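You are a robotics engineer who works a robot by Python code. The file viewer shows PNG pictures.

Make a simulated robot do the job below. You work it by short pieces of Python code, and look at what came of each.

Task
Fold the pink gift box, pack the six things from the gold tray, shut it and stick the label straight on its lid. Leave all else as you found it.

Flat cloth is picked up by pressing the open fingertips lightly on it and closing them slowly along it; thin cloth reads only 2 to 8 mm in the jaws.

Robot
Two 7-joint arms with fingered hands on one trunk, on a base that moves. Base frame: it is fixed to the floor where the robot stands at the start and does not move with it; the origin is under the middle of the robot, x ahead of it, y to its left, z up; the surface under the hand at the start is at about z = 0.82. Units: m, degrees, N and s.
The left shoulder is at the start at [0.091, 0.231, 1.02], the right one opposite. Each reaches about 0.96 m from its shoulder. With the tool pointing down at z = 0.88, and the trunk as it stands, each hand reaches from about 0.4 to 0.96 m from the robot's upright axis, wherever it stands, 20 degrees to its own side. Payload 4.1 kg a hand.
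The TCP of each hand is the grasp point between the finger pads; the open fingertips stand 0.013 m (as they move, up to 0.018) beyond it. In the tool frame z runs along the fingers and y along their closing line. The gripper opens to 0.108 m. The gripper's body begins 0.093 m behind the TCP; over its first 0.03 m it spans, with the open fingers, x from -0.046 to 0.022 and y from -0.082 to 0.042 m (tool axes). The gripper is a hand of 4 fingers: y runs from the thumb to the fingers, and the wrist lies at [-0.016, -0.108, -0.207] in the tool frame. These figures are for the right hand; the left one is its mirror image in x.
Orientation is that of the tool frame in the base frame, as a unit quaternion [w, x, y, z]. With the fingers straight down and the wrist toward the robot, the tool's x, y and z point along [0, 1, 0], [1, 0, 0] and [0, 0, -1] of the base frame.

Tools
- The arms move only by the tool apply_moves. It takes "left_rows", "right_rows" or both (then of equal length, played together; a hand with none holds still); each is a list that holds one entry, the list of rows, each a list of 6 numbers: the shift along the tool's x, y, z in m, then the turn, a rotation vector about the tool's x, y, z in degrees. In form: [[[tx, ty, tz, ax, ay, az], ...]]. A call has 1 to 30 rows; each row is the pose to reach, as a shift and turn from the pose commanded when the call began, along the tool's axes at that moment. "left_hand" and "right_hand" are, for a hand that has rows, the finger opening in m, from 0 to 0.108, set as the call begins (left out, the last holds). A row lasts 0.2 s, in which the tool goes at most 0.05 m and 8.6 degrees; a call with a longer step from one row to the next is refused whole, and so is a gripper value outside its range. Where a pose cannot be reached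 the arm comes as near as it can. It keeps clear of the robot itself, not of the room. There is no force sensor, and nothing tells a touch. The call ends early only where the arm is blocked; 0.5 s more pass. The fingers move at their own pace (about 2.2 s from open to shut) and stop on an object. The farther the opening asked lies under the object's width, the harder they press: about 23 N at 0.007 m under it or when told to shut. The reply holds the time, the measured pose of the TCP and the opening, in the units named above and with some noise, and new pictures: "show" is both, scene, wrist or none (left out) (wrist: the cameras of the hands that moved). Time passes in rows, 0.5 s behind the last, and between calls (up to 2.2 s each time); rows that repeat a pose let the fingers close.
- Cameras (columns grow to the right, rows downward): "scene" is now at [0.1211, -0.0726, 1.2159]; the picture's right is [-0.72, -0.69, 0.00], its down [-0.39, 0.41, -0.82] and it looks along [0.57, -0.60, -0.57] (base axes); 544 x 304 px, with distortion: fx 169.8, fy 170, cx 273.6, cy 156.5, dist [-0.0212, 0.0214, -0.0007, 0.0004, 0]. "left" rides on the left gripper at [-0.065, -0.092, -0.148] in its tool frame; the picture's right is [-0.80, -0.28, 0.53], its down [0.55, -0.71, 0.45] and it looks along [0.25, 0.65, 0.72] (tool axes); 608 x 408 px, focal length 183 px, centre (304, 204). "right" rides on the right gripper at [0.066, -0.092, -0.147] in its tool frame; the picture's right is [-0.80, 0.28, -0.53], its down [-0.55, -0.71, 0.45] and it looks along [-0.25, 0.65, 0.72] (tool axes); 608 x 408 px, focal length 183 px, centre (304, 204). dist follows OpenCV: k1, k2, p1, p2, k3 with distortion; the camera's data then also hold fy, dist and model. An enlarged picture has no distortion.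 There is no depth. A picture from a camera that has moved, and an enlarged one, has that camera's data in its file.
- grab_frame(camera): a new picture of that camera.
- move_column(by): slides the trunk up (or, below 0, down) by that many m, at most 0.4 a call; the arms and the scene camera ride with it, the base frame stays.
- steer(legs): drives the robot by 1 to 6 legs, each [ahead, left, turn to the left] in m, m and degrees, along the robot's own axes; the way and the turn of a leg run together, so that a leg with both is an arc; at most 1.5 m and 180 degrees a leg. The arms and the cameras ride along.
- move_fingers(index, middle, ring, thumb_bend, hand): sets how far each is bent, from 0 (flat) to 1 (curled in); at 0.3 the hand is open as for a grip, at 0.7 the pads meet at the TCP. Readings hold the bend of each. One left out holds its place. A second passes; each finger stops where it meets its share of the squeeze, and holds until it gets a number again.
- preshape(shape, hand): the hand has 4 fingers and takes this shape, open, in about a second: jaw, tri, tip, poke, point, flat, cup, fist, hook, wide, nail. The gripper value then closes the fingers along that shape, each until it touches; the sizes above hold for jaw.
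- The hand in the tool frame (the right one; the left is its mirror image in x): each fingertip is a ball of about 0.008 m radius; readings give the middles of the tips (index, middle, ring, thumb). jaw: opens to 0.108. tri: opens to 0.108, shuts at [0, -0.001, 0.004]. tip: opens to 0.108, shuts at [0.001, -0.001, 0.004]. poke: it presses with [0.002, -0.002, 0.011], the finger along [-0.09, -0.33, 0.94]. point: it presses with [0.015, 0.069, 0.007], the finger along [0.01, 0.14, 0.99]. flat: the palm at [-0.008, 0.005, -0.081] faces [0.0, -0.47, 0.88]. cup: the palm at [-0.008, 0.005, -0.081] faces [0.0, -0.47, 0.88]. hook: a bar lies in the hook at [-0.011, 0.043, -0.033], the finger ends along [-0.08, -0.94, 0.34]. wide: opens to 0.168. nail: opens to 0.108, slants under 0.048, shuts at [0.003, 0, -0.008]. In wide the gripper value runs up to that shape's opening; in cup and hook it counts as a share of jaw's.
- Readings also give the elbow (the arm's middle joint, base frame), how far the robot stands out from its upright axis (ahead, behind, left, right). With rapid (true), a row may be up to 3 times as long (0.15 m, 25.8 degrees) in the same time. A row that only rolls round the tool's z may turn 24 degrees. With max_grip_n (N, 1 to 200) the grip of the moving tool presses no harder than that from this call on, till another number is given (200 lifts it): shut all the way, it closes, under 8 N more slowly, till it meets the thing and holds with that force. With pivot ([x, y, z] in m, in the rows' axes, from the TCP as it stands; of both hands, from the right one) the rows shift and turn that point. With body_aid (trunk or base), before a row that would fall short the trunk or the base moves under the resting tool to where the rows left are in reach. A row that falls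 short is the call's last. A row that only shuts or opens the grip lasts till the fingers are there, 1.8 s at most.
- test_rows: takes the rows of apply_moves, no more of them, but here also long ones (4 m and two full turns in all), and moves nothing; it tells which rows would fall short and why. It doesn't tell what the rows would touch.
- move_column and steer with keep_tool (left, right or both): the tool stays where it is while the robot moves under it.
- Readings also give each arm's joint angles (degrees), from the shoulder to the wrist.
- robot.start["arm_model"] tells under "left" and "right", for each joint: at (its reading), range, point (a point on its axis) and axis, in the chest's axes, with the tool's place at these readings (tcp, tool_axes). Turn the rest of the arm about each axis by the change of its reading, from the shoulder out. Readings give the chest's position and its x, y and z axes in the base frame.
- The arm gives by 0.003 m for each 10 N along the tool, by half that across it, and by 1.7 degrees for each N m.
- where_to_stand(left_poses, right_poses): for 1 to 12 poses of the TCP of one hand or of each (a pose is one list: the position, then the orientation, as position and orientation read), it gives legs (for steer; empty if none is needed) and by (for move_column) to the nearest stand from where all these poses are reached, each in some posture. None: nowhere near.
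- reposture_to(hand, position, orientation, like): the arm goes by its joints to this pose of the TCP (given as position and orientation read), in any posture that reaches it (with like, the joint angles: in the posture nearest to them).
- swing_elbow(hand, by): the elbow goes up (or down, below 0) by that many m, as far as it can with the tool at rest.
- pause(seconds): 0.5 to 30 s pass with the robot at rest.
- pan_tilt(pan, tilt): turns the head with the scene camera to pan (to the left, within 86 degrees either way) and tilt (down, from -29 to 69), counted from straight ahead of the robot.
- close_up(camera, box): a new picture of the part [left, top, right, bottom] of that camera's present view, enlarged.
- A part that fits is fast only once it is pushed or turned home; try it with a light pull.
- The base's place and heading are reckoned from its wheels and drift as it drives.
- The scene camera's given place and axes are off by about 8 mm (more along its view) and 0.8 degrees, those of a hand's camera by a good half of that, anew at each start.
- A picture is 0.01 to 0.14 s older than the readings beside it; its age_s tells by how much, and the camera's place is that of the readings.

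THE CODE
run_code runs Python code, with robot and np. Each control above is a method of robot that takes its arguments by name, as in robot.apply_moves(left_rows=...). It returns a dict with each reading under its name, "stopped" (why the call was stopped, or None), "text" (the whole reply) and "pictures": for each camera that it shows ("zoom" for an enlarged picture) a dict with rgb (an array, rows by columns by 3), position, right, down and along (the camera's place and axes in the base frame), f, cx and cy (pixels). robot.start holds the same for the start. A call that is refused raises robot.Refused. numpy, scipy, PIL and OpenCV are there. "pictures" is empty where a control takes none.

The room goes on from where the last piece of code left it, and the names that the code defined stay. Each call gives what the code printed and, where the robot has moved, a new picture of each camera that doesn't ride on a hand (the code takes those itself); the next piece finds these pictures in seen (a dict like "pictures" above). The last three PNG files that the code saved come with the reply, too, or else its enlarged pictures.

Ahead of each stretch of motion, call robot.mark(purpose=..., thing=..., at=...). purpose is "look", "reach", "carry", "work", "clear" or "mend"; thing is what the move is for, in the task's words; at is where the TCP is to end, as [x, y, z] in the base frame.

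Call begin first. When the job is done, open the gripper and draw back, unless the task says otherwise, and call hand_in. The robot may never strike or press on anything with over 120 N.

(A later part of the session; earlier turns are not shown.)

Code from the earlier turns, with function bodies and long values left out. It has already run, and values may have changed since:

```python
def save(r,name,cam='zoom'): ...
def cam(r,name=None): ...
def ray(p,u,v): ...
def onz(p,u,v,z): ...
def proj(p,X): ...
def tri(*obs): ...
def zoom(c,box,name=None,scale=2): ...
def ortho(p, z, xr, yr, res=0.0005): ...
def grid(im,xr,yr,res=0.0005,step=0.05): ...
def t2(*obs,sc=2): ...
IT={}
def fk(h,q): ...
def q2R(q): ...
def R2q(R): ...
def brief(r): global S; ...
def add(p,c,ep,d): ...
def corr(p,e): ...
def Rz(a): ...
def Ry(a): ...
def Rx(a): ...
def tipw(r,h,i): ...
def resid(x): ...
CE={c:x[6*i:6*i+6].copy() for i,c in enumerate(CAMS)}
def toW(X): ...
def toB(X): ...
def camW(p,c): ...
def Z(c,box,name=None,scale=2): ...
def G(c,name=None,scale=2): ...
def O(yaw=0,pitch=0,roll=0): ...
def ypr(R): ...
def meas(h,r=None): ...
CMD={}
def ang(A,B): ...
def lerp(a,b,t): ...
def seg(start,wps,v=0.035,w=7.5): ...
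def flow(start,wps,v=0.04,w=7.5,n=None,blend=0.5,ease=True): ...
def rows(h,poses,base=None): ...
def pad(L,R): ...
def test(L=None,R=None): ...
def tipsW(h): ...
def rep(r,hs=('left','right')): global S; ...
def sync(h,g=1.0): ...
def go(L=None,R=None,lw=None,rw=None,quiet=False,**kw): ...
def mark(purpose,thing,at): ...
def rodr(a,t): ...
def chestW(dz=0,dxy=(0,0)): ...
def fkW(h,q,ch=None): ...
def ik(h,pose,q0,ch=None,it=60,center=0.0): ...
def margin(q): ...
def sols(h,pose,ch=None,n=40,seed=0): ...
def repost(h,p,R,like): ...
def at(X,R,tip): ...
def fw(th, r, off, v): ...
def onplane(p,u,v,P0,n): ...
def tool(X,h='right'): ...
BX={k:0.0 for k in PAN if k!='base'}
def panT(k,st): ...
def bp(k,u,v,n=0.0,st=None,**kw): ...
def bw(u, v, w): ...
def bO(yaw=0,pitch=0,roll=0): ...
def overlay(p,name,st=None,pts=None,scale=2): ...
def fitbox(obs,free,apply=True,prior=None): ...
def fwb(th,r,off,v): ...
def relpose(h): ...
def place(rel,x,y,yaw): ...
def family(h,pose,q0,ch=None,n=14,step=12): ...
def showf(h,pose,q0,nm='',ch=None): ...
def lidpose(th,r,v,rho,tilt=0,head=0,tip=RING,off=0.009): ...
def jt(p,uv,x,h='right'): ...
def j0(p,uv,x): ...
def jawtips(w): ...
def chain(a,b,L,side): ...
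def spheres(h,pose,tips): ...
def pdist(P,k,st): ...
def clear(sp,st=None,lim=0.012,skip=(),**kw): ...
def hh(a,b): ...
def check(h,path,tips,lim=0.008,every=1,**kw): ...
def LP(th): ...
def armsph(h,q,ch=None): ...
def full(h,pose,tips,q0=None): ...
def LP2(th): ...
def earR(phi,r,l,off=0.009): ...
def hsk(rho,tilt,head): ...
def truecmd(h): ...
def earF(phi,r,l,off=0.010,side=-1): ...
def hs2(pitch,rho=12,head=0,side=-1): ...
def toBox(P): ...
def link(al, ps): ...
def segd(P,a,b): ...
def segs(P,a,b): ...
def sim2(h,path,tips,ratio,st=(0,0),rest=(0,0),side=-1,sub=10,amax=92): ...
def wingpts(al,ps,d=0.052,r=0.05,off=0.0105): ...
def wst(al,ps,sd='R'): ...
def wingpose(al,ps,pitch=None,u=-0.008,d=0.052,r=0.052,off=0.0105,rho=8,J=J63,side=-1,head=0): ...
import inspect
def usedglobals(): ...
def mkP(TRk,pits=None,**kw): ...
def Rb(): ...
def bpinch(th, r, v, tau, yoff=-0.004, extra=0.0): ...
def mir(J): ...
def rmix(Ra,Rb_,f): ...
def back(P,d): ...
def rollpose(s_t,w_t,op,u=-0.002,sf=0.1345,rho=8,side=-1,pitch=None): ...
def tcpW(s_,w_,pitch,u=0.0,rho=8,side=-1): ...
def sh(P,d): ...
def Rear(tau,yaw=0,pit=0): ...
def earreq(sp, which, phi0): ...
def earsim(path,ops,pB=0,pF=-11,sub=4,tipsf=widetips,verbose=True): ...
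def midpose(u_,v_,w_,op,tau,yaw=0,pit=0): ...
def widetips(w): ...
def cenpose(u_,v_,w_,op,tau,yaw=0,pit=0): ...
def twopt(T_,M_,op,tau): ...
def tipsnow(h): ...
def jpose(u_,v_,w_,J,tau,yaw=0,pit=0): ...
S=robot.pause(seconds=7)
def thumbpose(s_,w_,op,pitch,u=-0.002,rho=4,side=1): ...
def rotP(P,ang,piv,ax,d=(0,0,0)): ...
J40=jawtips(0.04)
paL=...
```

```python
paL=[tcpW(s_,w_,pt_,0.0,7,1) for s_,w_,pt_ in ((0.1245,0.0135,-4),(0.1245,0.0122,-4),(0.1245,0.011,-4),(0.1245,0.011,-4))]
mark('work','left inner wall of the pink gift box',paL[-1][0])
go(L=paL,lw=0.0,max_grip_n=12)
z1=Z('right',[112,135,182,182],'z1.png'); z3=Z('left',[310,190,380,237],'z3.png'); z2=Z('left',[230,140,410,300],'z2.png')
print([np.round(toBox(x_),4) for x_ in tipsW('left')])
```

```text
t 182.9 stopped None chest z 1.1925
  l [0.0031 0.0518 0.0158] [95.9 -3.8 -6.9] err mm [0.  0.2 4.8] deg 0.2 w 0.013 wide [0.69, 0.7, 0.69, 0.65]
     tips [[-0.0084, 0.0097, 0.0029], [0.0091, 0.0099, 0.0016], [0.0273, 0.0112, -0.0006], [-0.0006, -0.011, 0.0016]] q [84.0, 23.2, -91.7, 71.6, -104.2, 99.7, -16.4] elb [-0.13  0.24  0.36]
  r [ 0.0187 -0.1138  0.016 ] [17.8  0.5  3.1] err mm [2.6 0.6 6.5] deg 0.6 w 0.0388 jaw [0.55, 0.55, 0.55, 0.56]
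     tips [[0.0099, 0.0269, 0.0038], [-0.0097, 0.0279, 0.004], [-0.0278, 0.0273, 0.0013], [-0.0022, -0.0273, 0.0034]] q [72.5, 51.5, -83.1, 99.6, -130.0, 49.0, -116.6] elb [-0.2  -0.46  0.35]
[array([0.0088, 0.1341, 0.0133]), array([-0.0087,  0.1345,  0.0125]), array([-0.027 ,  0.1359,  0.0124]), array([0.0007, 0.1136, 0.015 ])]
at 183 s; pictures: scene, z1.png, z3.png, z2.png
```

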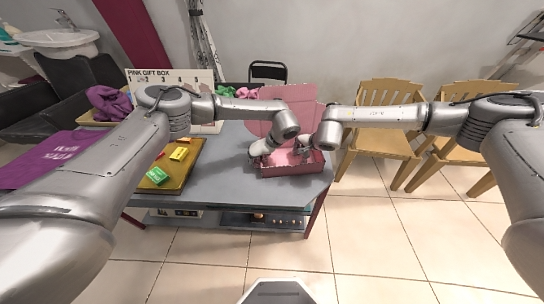

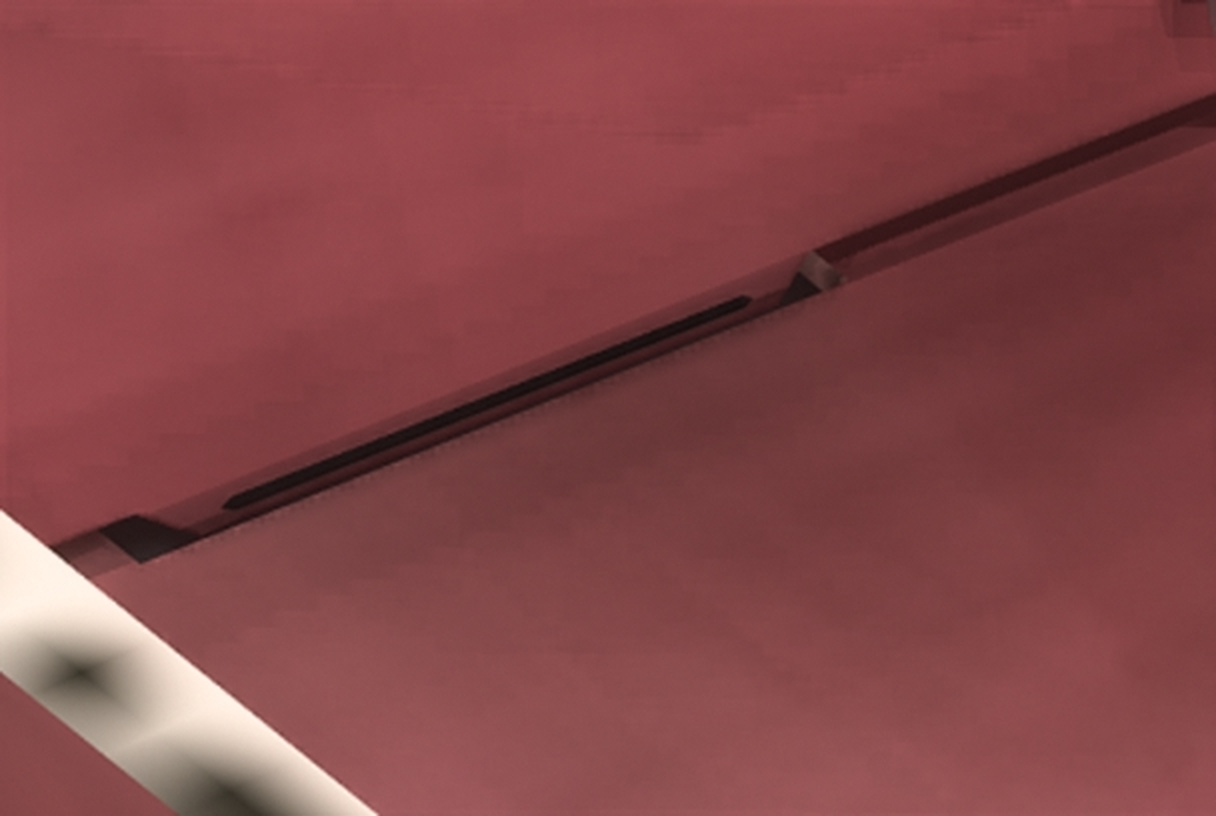

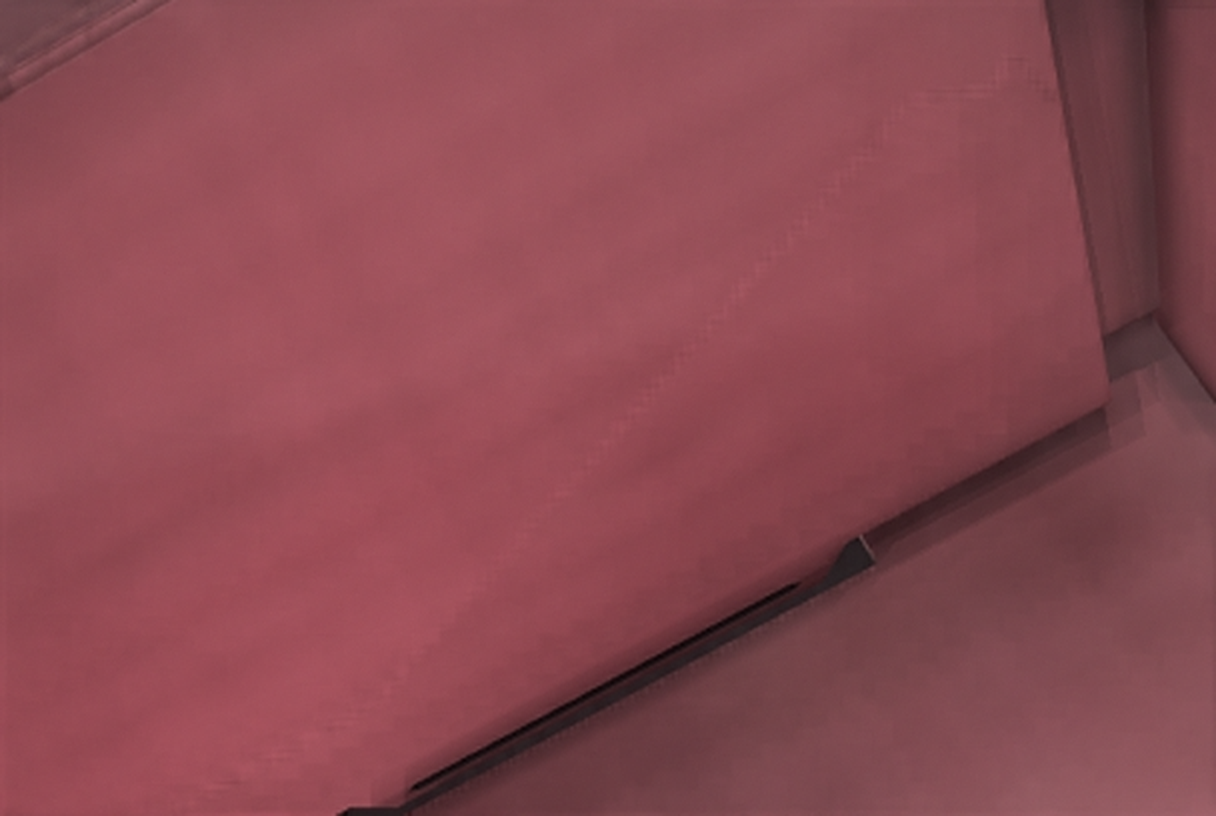

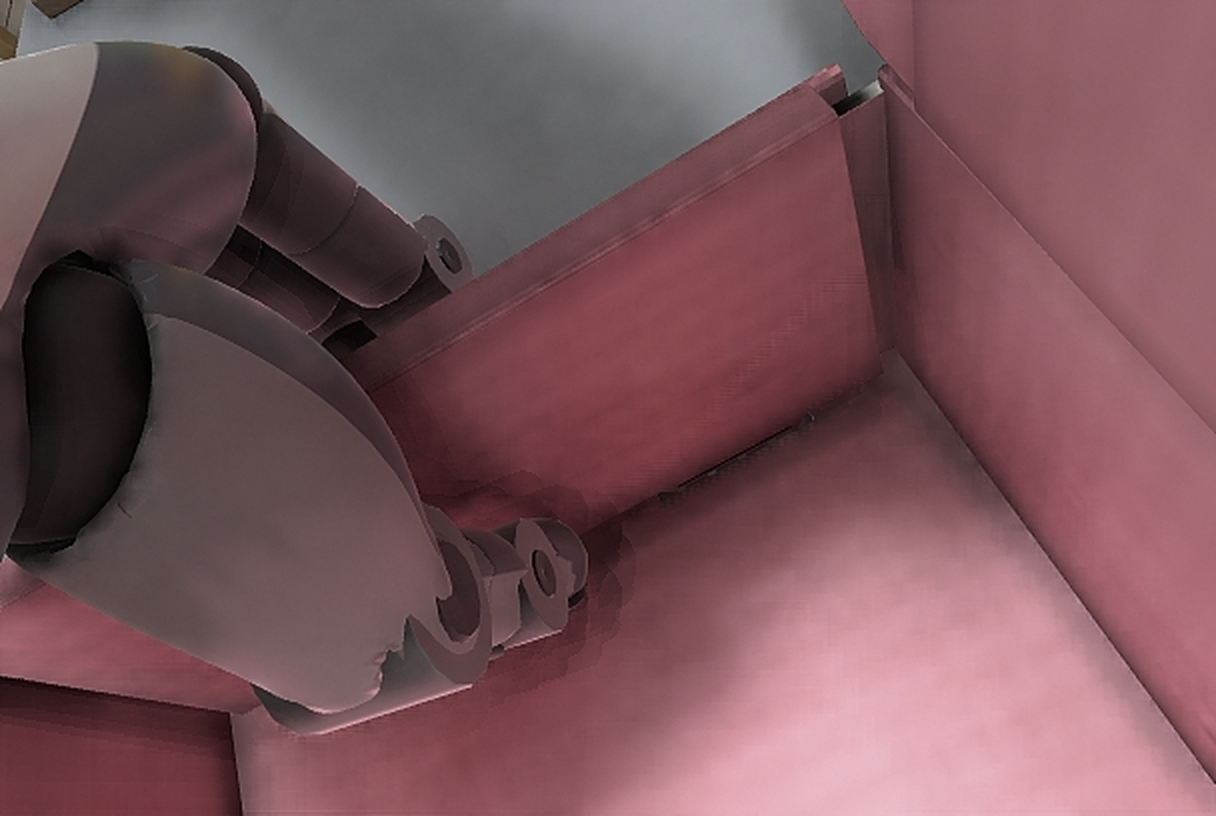

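```python
paL=[tcpW(s_,w_,pt_,0.0,7,1) for s_,w_,pt_ in ((0.1245,0.014,-4),(0.124,0.0155,-4.5),(0.123,0.017,-5))]
mark('clear','left side wall of the pink gift box',paL[-1][0])
go(L=paL,lw=0.045,max_grip_n=200)
z1=Z('right',[100,60,280,200],'z1.png'); z2=Z('left',[230,140,410,300],'z2.png'); z3=Z('right',[112,135,182,182],'z3.png')
print(tipsnow('left'))
```

```text
t 184.8 stopped None chest z 1.1938
  l [0.0037 0.0521 0.0181] [96.1 -5.1 -6.9] err mm [0.5 2.  1.1] deg 0.2 w 0.0449 wide [0.53, 0.53, 0.54, 0.52]
     tips [[-0.0086, 0.0295, 0.0046], [0.0093, 0.0312, 0.0041], [0.0274, 0.0297, -0.0006], [0.0021, -0.0305, 0.0029]] q [84.0, 24.1, -91.3, 73.2, -104.0, 99.1, -15.6] elb [-0.14  0.25  0.36]
  r [ 0.0194 -0.1131  0.0146] [17.8  0.5  3.1] err mm [3.3 1.3 5.1] deg 0.6 w 0.0386 jaw [0.56, 0.56, 0.55, 0.57]
     tips [[0.0074, 0.0261, 0.0041], [-0.0099, 0.0269, 0.0027], [-0.0278, 0.0273, 0.0013], [-0.0011, -0.0214, 0.0022]] q [72.4, 51.6, -83.0, 99.8, -130.2, 49.1, -116.3] elb [-0.2  -0.46  0.35]
[[-0.0094  0.0304  0.0056]
 [ 0.0097  0.0322  0.0041]
 [ 0.0273  0.0308  0.    ]
 [ 0.0014 -0.0288  0.0034]]
at 185 s; pictures: scene, z1.png, z2.png, z3.png
```

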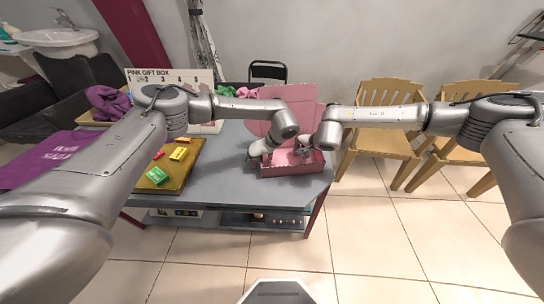

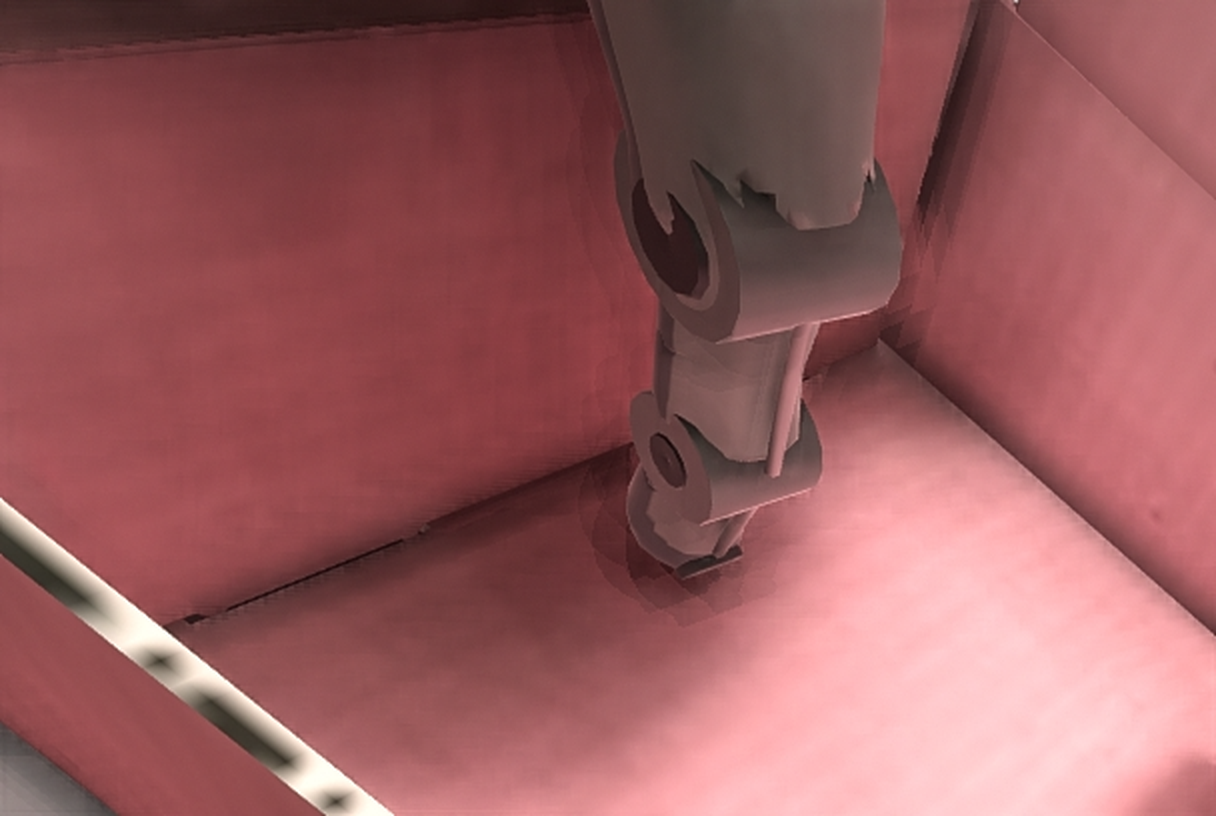

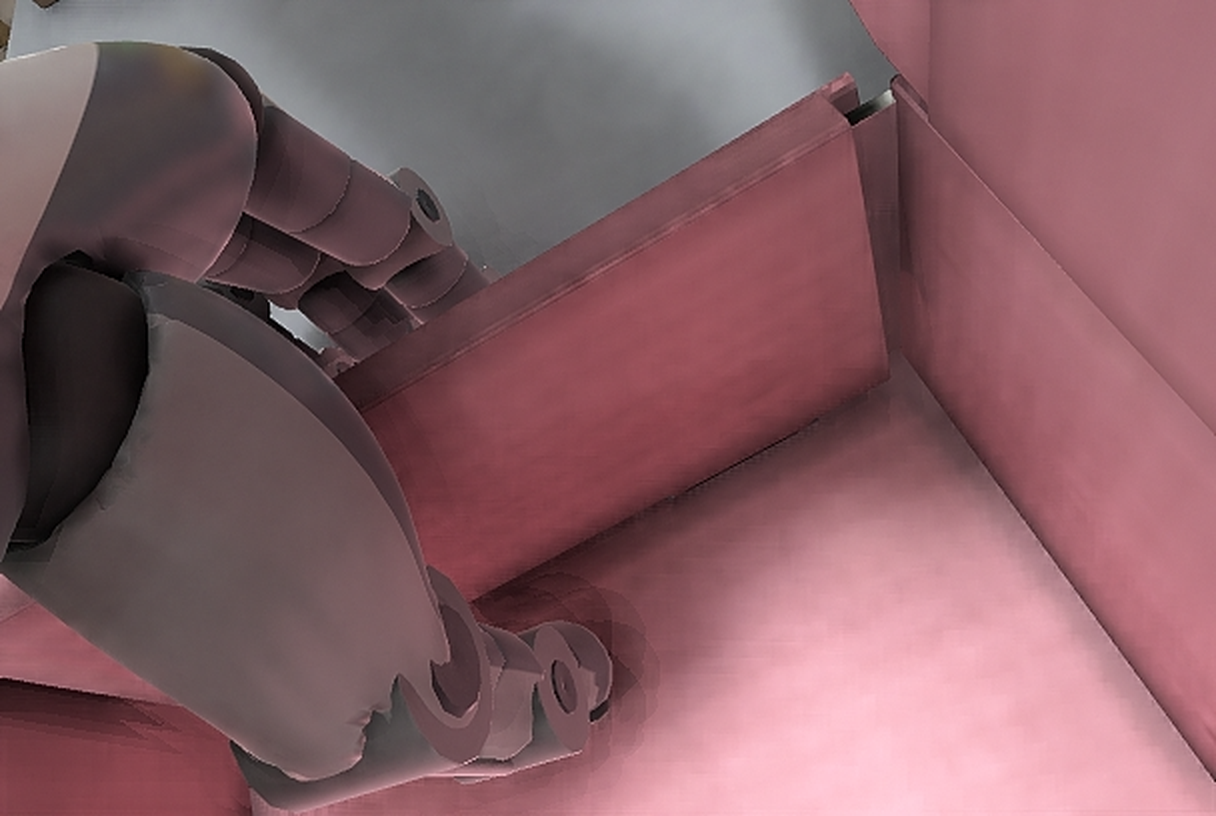

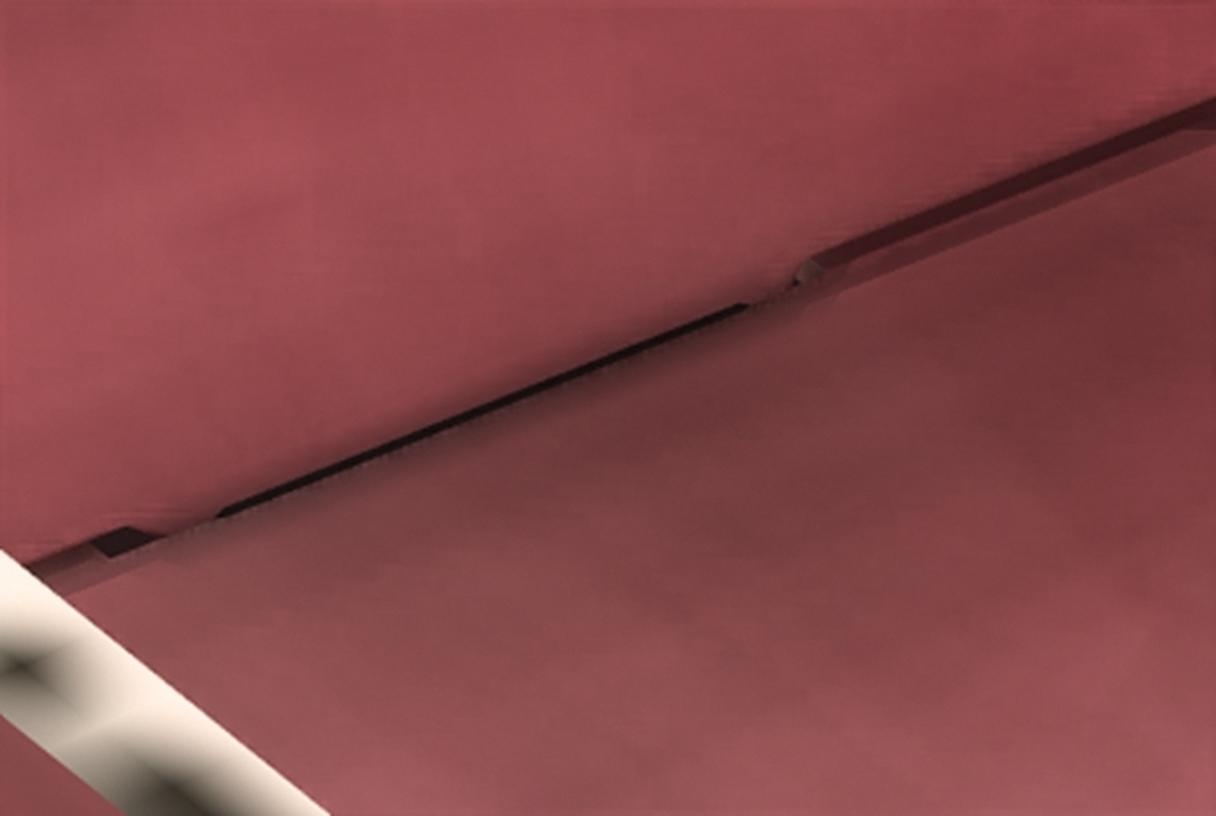

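```python
pt1=Z('scene',[125,120,225,200],'z1.png'); pt2=Z('left',[195,0,345,130],'z2.png')
print(IT)
print(CE)
```

```text
{'yellow': array([[ 0.6997, -0.1652,  0.8455],
       [ 0.6806, -0.2106,  0.8459],
       [ 0.6138, -0.1831,  0.848 ],
       [ 0.6317, -0.1379,  0.8489]]), 'red': array([[ 0.7303, -0.0447,  0.8401],
       [ 0.6801, -0.1016,  0.8406],
       [ 0.6423, -0.0708,  0.8419],
       [ 0.6926, -0.0127,  0.8401]]), 'green': array([[ 0.5924, -0.0969,  0.8493],
       [ 0.5308, -0.1581,  0.8498],
       [ 0.5573, -0.0631,  0.8511]]), 'orange': array([[ 0.7791, -0.143 ,  0.8416],
       [ 0.7526, -0.2171,  0.8421],
       [ 0.7326, -0.2118,  0.8424],
       [ 0.7554, -0.1374,  0.8429]]), 'purple': array([[ 0.7759, -0.0342,  0.8417],
       [ 0.7878, -0.1199,  0.8407],
       [ 0.761 , -0.1223,  0.8452],
       [ 0.7498, -0.037 ,  0.8432]]), 'blue': array([[ 0.638 , -0.0103,  0.8433],
       [ 0.5773, -0.0064,  0.8454],
       [ 0.5803,  0.0327,  0.8457]])}
{'scene': array([-0.0006, -0.0117,  0.015 , -0.0022,  0.0004, -0.0016]), 'left': array([-0.0037, -0.005 , -0.004 ,  0.0012, -0.0008,  0.0022]), 'right': array([-0.0071, -0.0032, -0.0001, -0.0035, -0.0005, -0.0023])}
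at 185 s; pictures: z1.png, z2.png
```

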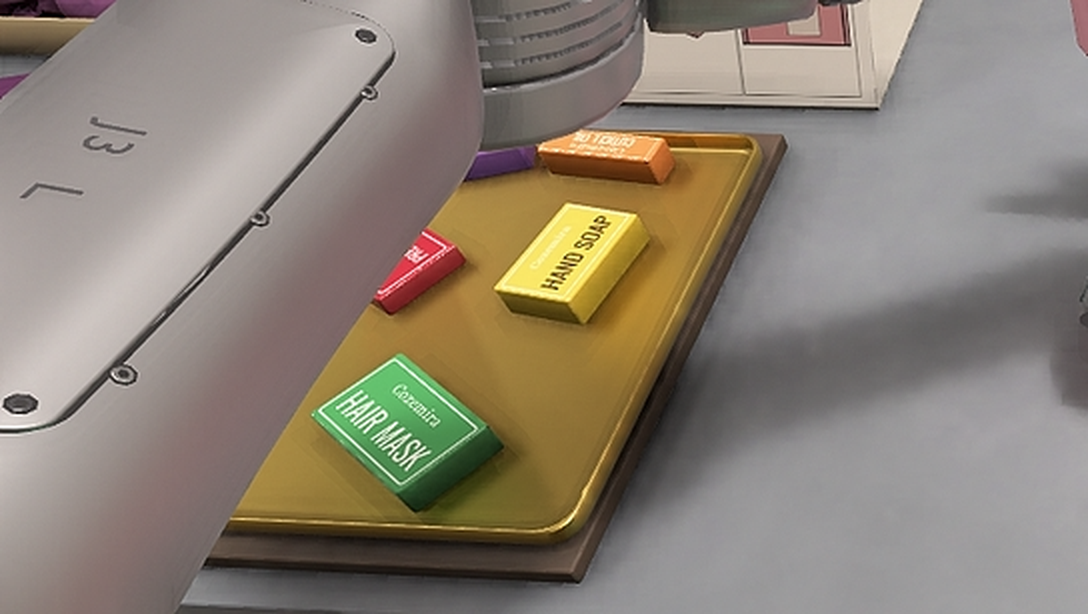

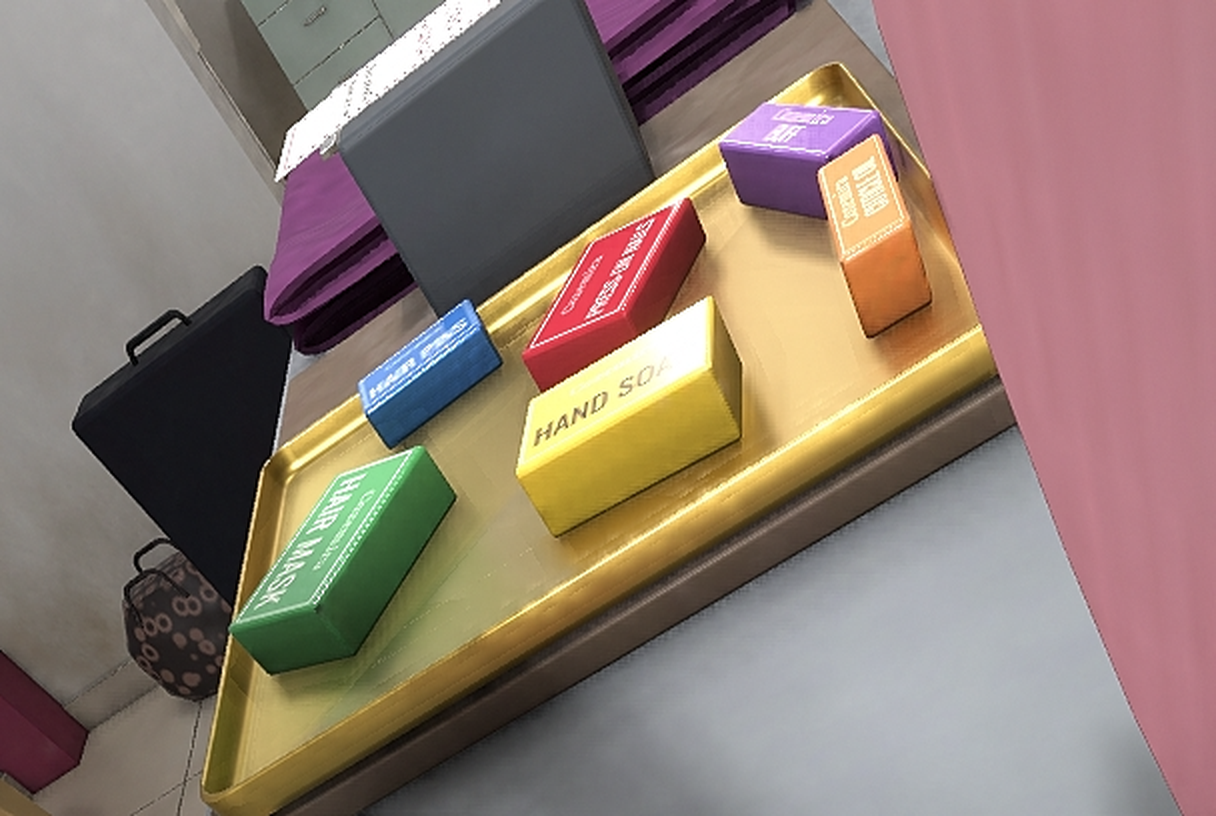

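```python
def T2(a,b):
    r_=t2(a,b); return r_
M={'yellow':[((496,289),(530,400)),((565,203),(711,296)),((638,214),(712,372)),((570,302),(517,472))],
   'yb':[((582,324),(556,536)),((650,237),(742,436))],
   'green':[((399,353),(420,447)),((486,423),(318,610)),((399,487),(231,630))],
   'gb':[((503,448),(355,655)),((415,512),(272,674))],
   'orange':[((665,137),(911,223)),((649,162),(838,260))],
   'ob':[((660,184),(869,337)),((676,160),(931,302))],
   'red':[((374,293),(523,357)),((426,228),(690,198)) ],
   'card':[((879,109),None)]}
for k,v in M.items():
    if k=='card': continue
    for a_,b_ in v: print(k,t2((pt1,)+a_,(pt2,)+b_))
for k,v in IT.items(): print(k,[np.round(toW(p_),4).tolist() for p_ in v])
print(onz(pt1,879,109,0.0) if True else '')
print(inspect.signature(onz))
```

```text
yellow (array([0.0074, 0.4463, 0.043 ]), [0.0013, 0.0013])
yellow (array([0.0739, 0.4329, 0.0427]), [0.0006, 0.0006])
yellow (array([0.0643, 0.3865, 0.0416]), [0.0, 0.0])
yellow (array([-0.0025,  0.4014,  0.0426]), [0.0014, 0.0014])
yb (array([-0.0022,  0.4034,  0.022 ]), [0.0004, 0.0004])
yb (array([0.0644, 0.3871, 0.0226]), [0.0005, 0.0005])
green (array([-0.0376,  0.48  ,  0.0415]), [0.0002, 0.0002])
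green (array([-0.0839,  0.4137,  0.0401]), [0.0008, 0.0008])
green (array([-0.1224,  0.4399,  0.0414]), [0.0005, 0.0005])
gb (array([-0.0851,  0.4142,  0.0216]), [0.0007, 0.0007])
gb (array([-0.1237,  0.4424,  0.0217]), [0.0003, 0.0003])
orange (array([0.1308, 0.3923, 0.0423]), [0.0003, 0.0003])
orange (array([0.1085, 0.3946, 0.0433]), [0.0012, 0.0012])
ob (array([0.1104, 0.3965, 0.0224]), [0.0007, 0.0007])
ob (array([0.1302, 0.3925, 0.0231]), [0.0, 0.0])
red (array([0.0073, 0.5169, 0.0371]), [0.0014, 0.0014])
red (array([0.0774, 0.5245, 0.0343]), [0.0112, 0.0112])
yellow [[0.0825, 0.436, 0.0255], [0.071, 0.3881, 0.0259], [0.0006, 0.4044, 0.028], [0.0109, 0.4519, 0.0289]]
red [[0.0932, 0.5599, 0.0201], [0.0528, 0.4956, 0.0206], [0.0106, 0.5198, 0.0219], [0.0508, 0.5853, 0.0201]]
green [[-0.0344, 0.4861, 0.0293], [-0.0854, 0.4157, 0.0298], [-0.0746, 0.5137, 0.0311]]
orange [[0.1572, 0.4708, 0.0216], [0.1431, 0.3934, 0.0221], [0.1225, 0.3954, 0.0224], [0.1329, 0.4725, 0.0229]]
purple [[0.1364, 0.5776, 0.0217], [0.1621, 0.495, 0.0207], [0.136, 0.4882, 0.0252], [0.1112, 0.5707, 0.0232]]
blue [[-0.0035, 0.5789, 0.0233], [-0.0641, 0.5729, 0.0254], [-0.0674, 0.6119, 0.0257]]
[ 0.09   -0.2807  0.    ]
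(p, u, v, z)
at 185 s; pictures: none, as the robot has not moved
```

```python
pt3=Z('left',[180,90,300,170],'z3.png')
UP=np.array([0,0,1.])
def oz(p,c,r_,z): return onplane(p,c,r_,np.array([0,0,z]),UP)
print('card corner',oz(pt1,879,109,0.0),'board bottom',oz(pt1,580,582,0.0005))
```

```text
card corner [0.2034 0.2864 0.    ] board bottom [-0.152   0.3577  0.0005]
at 185 s; pictures: z3.png
```

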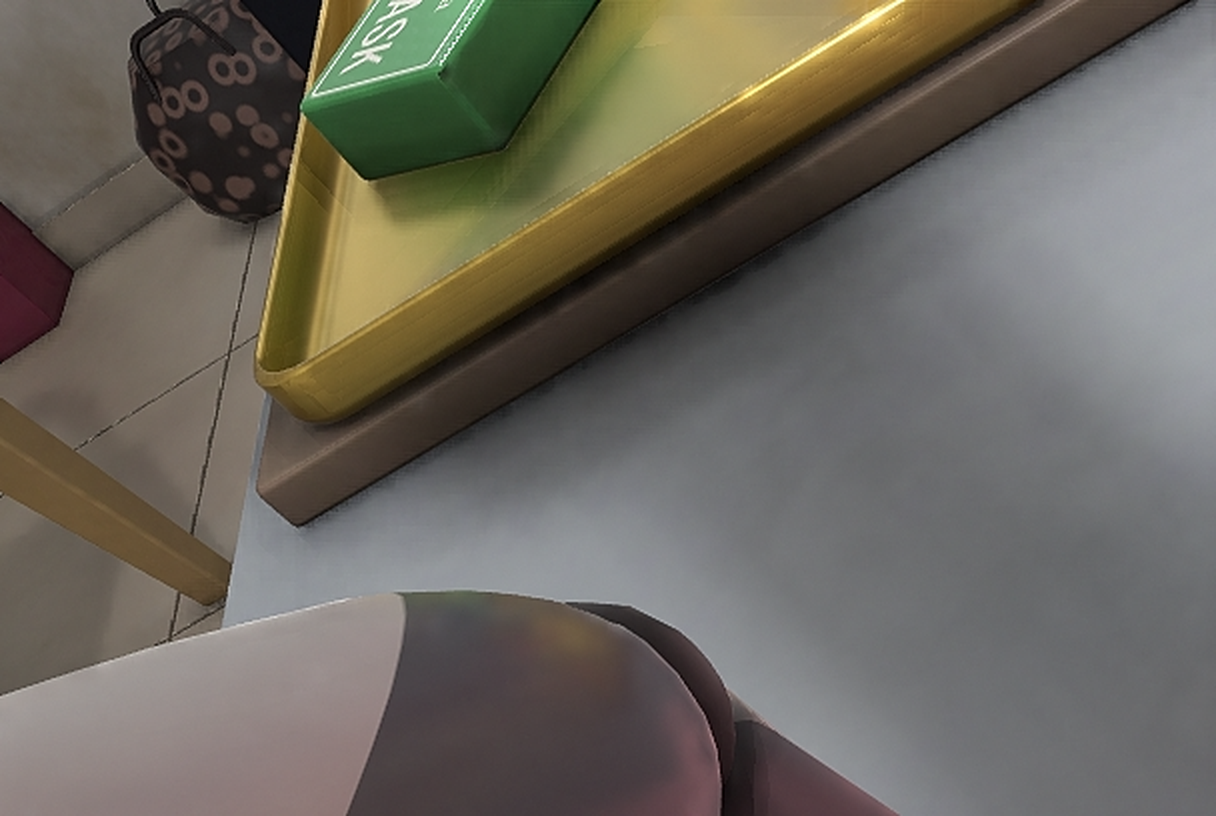

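```python
print('board bottom',t2((pt1,580,582),(pt3,299,526)))
print('board top',t2((pt1,574,573),(pt3,257,490)))
print('L on table',oz(pt3,299,526,0.0005))
# with the left camera alone, tops at assumed heights
for z_ in (0.036,0.042):
    print(z_,'yellow',[np.round(oz(pt2,*c_,z_),3).tolist() for c_ in ((530,400),(711,296),(712,372),(517,472))],[np.round(oz(pt1,*c_,z_),3).tolist() for c_ in ((496,289),(565,203),(638,214),(570,302))])
```

```text
board bottom (array([-0.1546,  0.3547,  0.0056]), [0.0003, 0.0003])
board top (array([-0.1547,  0.3535,  0.016 ]), [0.001, 0.001])
L on table [-0.161   0.3664  0.0005]
0.036 yellow [[0.005, 0.475, 0.036], [0.075, 0.457, 0.036], [0.065, 0.403, 0.036], [-0.005, 0.426, 0.036]] [[0.012, 0.451, 0.036], [0.08, 0.438, 0.036], [0.07, 0.391, 0.036], [0.002, 0.405, 0.036]]
0.042 yellow [[0.007, 0.454, 0.042], [0.074, 0.437, 0.042], [0.064, 0.385, 0.042], [-0.002, 0.407, 0.042]] [[0.007, 0.446, 0.042], [0.074, 0.433, 0.042], [0.064, 0.386, 0.042], [-0.004, 0.401, 0.042]]
at 185 s; pictures: none, as the robot has not moved
```

```python
BX.update(sL=90,tL=90,iL=90,eFL=90,eBL=90,lid=0)
cL,cR=CMD['left'],CMD['right']
def itempose(c,yaw,w_,xoff=0.008,pitch=0): 
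    Rm=O(yaw,pitch); return (np.array([c[0],c[1],w_])-Rm@np.array([xoff,0,0]),Rm)
HG=itempose((-0.076,0.464),55,0.105)
w1=(cL[0]+np.array([-0.002,0.003,0.085]),cL[1])
w2=(np.array([-0.04,0.22,0.135]),rmix(cL[1],HG[1],0.5))
paL=flow(cL,[w1,w2,HG],v=0.042,w=7.5)
RP=(bw(0.02,-0.235,0.235),bO(2,0,0))
r1=(cR[0]+np.array([0,-0.005,0.09]),cR[1])
paR=flow(cR,[r1,RP],v=0.03,w=7.5)
paL,paR=pad(paL,paR); print(len(paL))
qL=np.array(S['left_joint angles']); qR=np.array(S['right_joint angles'])
for i,(a_,b_) in enumerate(zip(paL,paR)):
    spL,qL,e1=full('left',a_,mir(jawtips(min(0.104,0.045+0.01*i))),qL); spR,qR,e2=full('right',b_,J40,qR)
    print(i,np.round(a_[0],3),np.round(qL),np.round(qR),round(e1+e2,4),hh(spL,spR),'L',clear(spL,lim=0.012),'R',clear(spR,lim=0.012))
t=test(L=paL,R=paR)
```

```text
13
0 [0.003 0.051 0.04 ] [  86.   24.  -90.   74. -103.  101.  -16.] [  73.   53.  -83.  101. -129.   50. -116.] 0.0002 w0/cam 36 L  R base~m8(in)11
1 [0.001 0.056 0.081] [  89.   27.  -89.   77. -100.  104.  -16.] [  76.   54.  -82.  103. -125.   51. -118.] 0.0 w0/cam 46 L  R 
2 [-0.007  0.085  0.108] [  90.   33.  -89.   84. -100.  104.  -19.] [  78.   56.  -81.  104. -122.   53. -119.] 0.0 w0/cam 59 L  R 
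3 [-0.017  0.125  0.116] [  91.   39.  -90.   91. -102.  103.  -23.] [  80.   59.  -81.  104. -118.   53. -122.] 0.0 w0/cam 89 L  R 
4 [-0.026  0.165  0.123] [  91.   46.  -91.   98. -103.  102.  -27.] [  81.   62.  -81.  104. -115.   53. -124.] 0.0 w0/cam 141 L  R 
5 [-0.035  0.206  0.127] [  91.   52.  -92.  103. -106.  100.  -33.] [  82.   65.  -80.  104. -112.   53. -127.] 0.0 w0/cam 200 L  R 
6 [-0.042  0.247  0.128] [  91.   59.  -93.  108. -108.   97.  -39.] [  82.   68.  -80.  103. -109.   53. -130.] 0.0 w0/cam 263 L  R 
7 [-0.048  0.288  0.126] [  90.   65.  -94.  111. -111.   94.  -45.] [  83.   71.  -80.  102. -106.   53. -134.] 0.0 cam/cam 324 L  R 
8 [-0.053  0.33   0.121] [  89.   71.  -96.  113. -115.   90.  -51.] [  84.   73.  -80.  100. -104.   54. -137.] 0.0 cam/cam 383 L  R 
9 [-0.059  0.371  0.116] [  88.   77.  -97.  114. -117.   85.  -58.] [  84.   75.  -79.   99. -101.   54. -141.] 0.0 cam/cam 445 L  R 
10 [-0.064  0.412  0.111] [  87.   83.  -98.  113. -120.   79.  -65.] [  85.   77.  -79.   97.  -99.   55. -144.] 0.0 cam/cam 503 L  R 
11 [-0.068  0.445  0.107] [  86.   87. -100.  113. -121.   75.  -72.] [  85.   78.  -79.   96.  -98.   55. -145.] 0.0001 cam/cam 543 L  R 
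12 [-0.069  0.459  0.105] [  86.   89. -100.  112. -122.   72.  -74.] [  85.   78.  -79.   96.  -98.   55. -145.] 0.0001 cam/cam 557 L  R 
every row is in reach
left fingertips at the last pose, as now bent (base frame): [[0.581, -0.102, 0.92], [0.568, -0.088, 0.921], [0.555, -0.076, 0.925], [0.531, -0.137, 0.922]]
right fingertips at the last pose, as now bent (base frame): [[0.586, -0.885, 1.051], [0.586, -0.903, 1.052], [0.587, -0.921, 1.054], [0.537, -0.893, 1.053]]
at 185 s; pictures: scene
```

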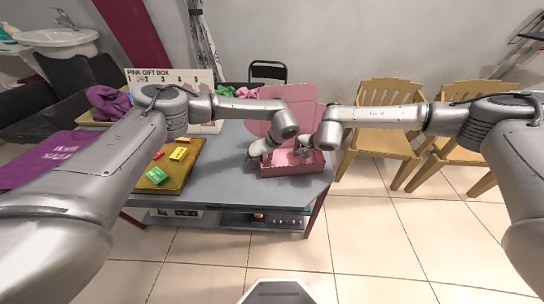

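```python
print(len(paL),len(paR))
for P in paL[::3]+[paL[-1]]: print(np.round(P[0],3), np.round(ypr(P[1]),1))
print()
for P in paR[::3]+[paR[-1]]: print(np.round(P[0],3), np.round(ypr(P[1]),1))
print(BX)
```

```text
13 13
[0.003 0.051 0.04 ] [96. -5. -7.]
[-0.017  0.125  0.116] [87.  -3.5 -5.8]
[-0.042  0.247  0.128] [73.4 -1.6 -3.6]
[-0.059  0.371  0.116] [62.5 -0.5 -1.5]
[-0.069  0.459  0.105] [55. -0.  0.]
[-0.069  0.459  0.105] [55. -0.  0.]

[ 0.016 -0.115  0.026] [17.5 -0.   3. ]
[ 0.021 -0.138  0.11 ] [16.5 -0.   2.7]
[ 0.037 -0.206  0.163] [13.  -0.1  1.6]
[ 0.054 -0.277  0.215] [ 9.3 -0.   0.4]
[ 0.06  -0.304  0.235] [ 8. -0.  0.]
[ 0.06  -0.304  0.235] [ 8. -0.  0.]
{'F': np.float64(87.89409956714516), 'B': np.float64(84.69792034837552), 'lid': 0, 'tuck': 0, 'dL': 0.0, 'eFL': 90, 'eBL': 90, 'sL': 90, 'tL': 90, 'iL': 90, 'dR': 0, 'eFR': 90, 'eBR': 90, 'sR': np.float64(89.81024613168658), 'tR': 90, 'iR': 90, 'x': np.float64(0.015942167555396205), 'y': np.float64(-0.07222845532426449), 'yaw': np.float64(5.951211681370547), 'z': 0.002, 'rx': 0, 'ry': 0}
at 185 s; pictures: none, as the robot has not moved
```

```python
mark('reach','green hair mask box',paL[-1][0]); go(L=paL,R=paR,lw=0.104)
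pl1=G('left','l.png'); pr1=G('right','r.png'); ps1=G('scene','s.png')
```

```text
t 188.6 stopped None chest z 1.1937
  l [-0.0704  0.4607  0.1057] [55.3 -0.2  0.2] err mm [-1.   1.3  0.7] deg 0.4 w 0.1043 wide [0.32, 0.32, 0.32, 0.31]
     tips [[-0.009, 0.0575, 0.0051], [0.0104, 0.0592, 0.0042], [0.0274, 0.0599, 0.0], [0.0066, -0.0589, 0.0023]] q [87.0, 88.9, -102.2, 111.3, -121.7, 71.1, -74.2] elb [-0.37  0.56  0.49]
  r [ 0.062  -0.3033  0.2349] [ 8.2 -0.   0.2] err mm [ 1.8  0.6 -0.1] deg 0.3 w 0.0407 jaw [0.56, 0.55, 0.55, 0.55]
     tips [[0.0075, 0.0269, 0.0044], [-0.0087, 0.0269, 0.0039], [-0.0278, 0.0273, 0.0013], [-0.0021, -0.0281, 0.0028]] q [83.5, 77.3, -76.4, 95.3, -98.0, 56.0, -146.0] elb [-0.3  -0.55  0.47]
at 189 s; pictures: scene, l.png, r.png, s.png
```

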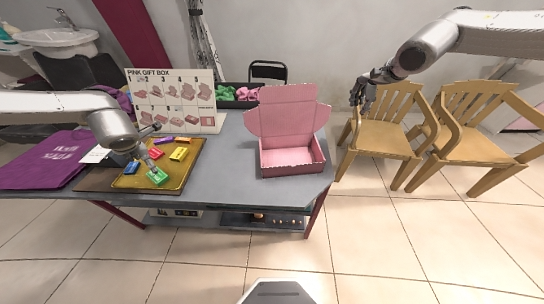

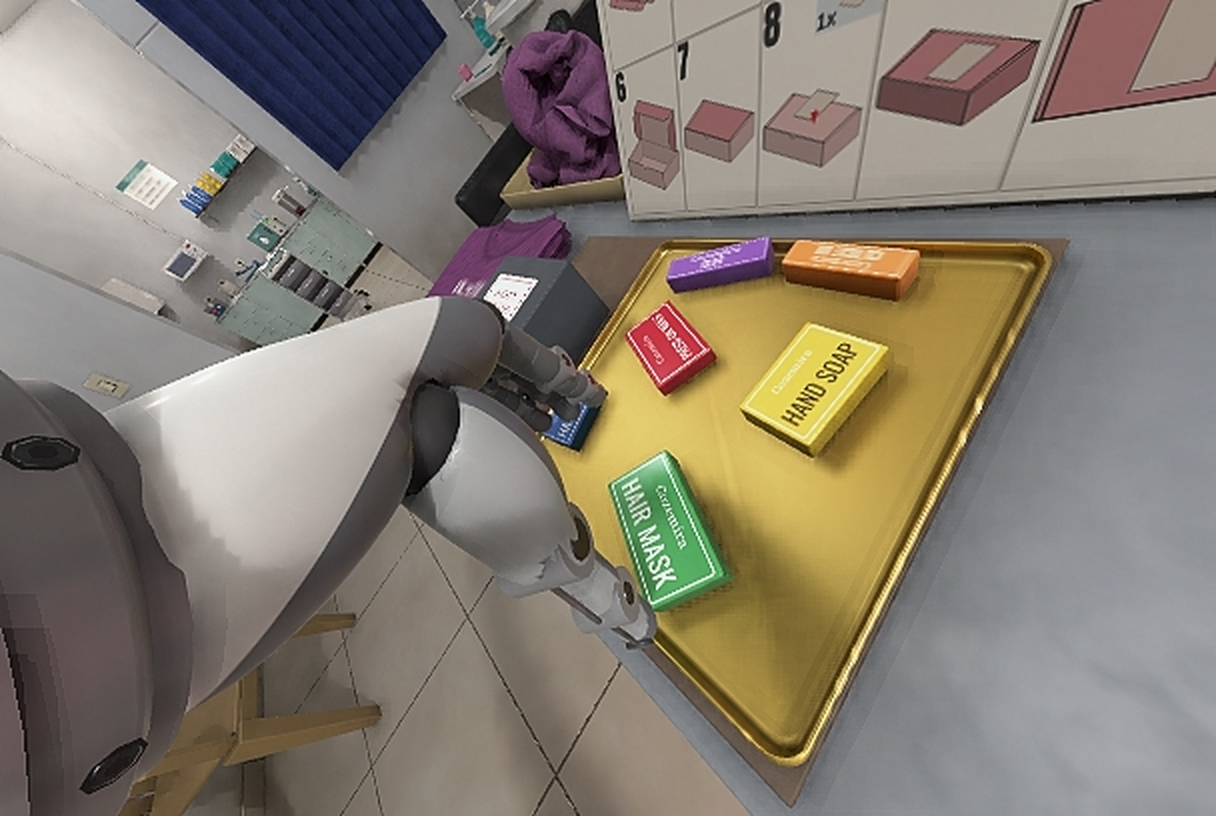

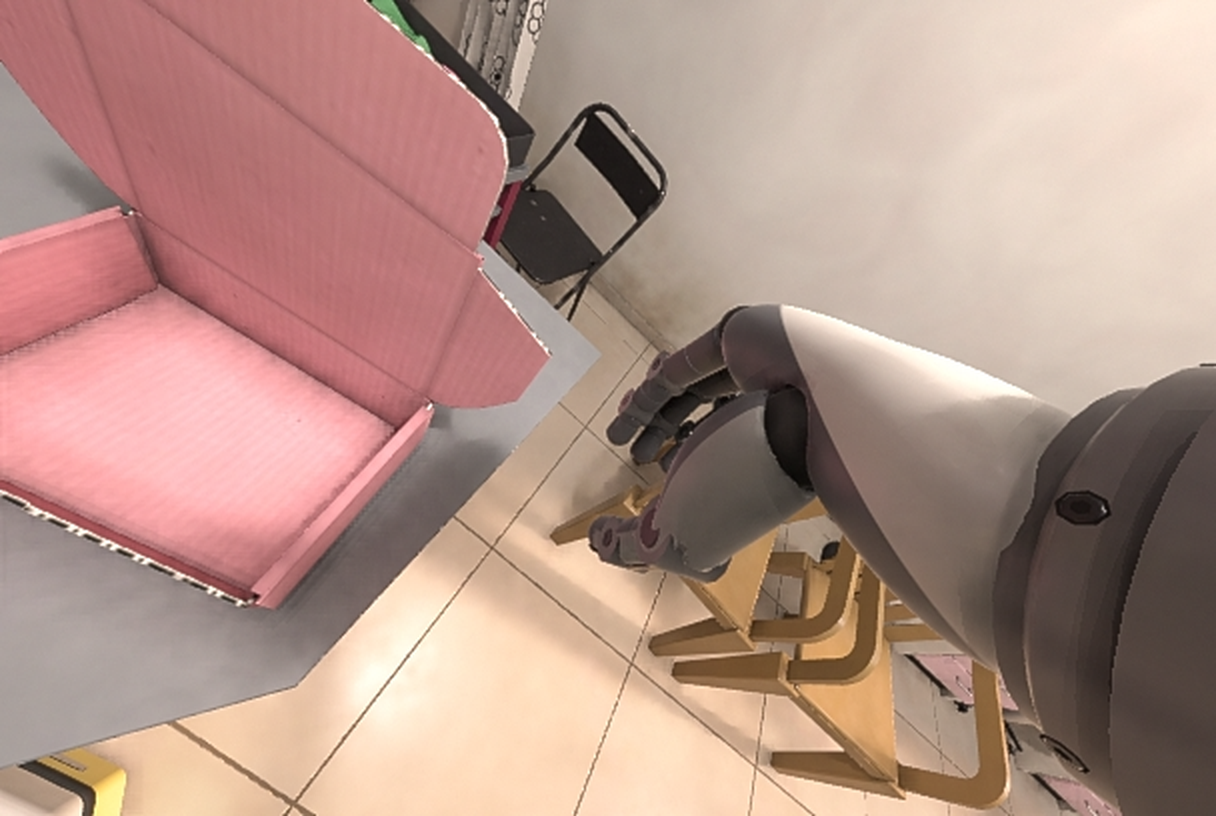

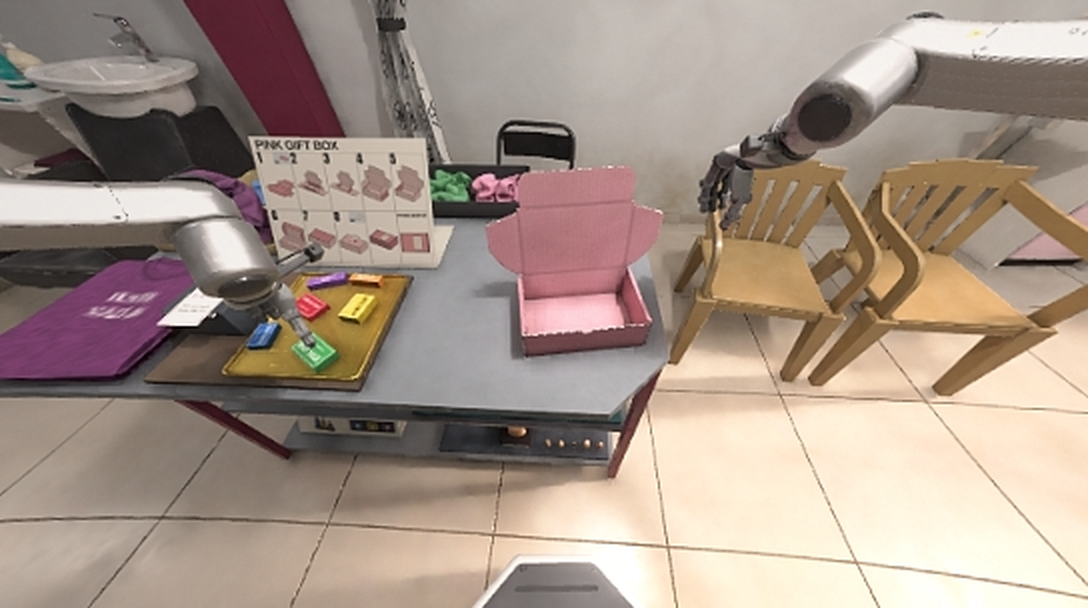

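```python
zA=Z('left',[280,205,400,325],'zA.png'); zB=Z('left',[300,105,470,240],'zB.png'); zS=Z('scene',[105,125,215,200],'zS.png')
print(zA['rgb'].shape,zB['rgb'].shape,zS['rgb'].shape)
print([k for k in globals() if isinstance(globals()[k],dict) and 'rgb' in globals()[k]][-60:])
```

```text
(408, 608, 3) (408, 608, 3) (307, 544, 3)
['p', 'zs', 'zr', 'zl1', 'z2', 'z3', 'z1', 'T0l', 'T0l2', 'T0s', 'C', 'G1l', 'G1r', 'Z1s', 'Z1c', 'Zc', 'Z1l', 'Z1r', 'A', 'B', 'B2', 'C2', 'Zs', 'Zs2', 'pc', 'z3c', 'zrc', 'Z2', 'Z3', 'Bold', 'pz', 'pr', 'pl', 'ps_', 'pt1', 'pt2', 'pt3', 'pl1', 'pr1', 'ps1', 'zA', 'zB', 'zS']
at 189 s; pictures: zA.png, zB.png, zS.png
```

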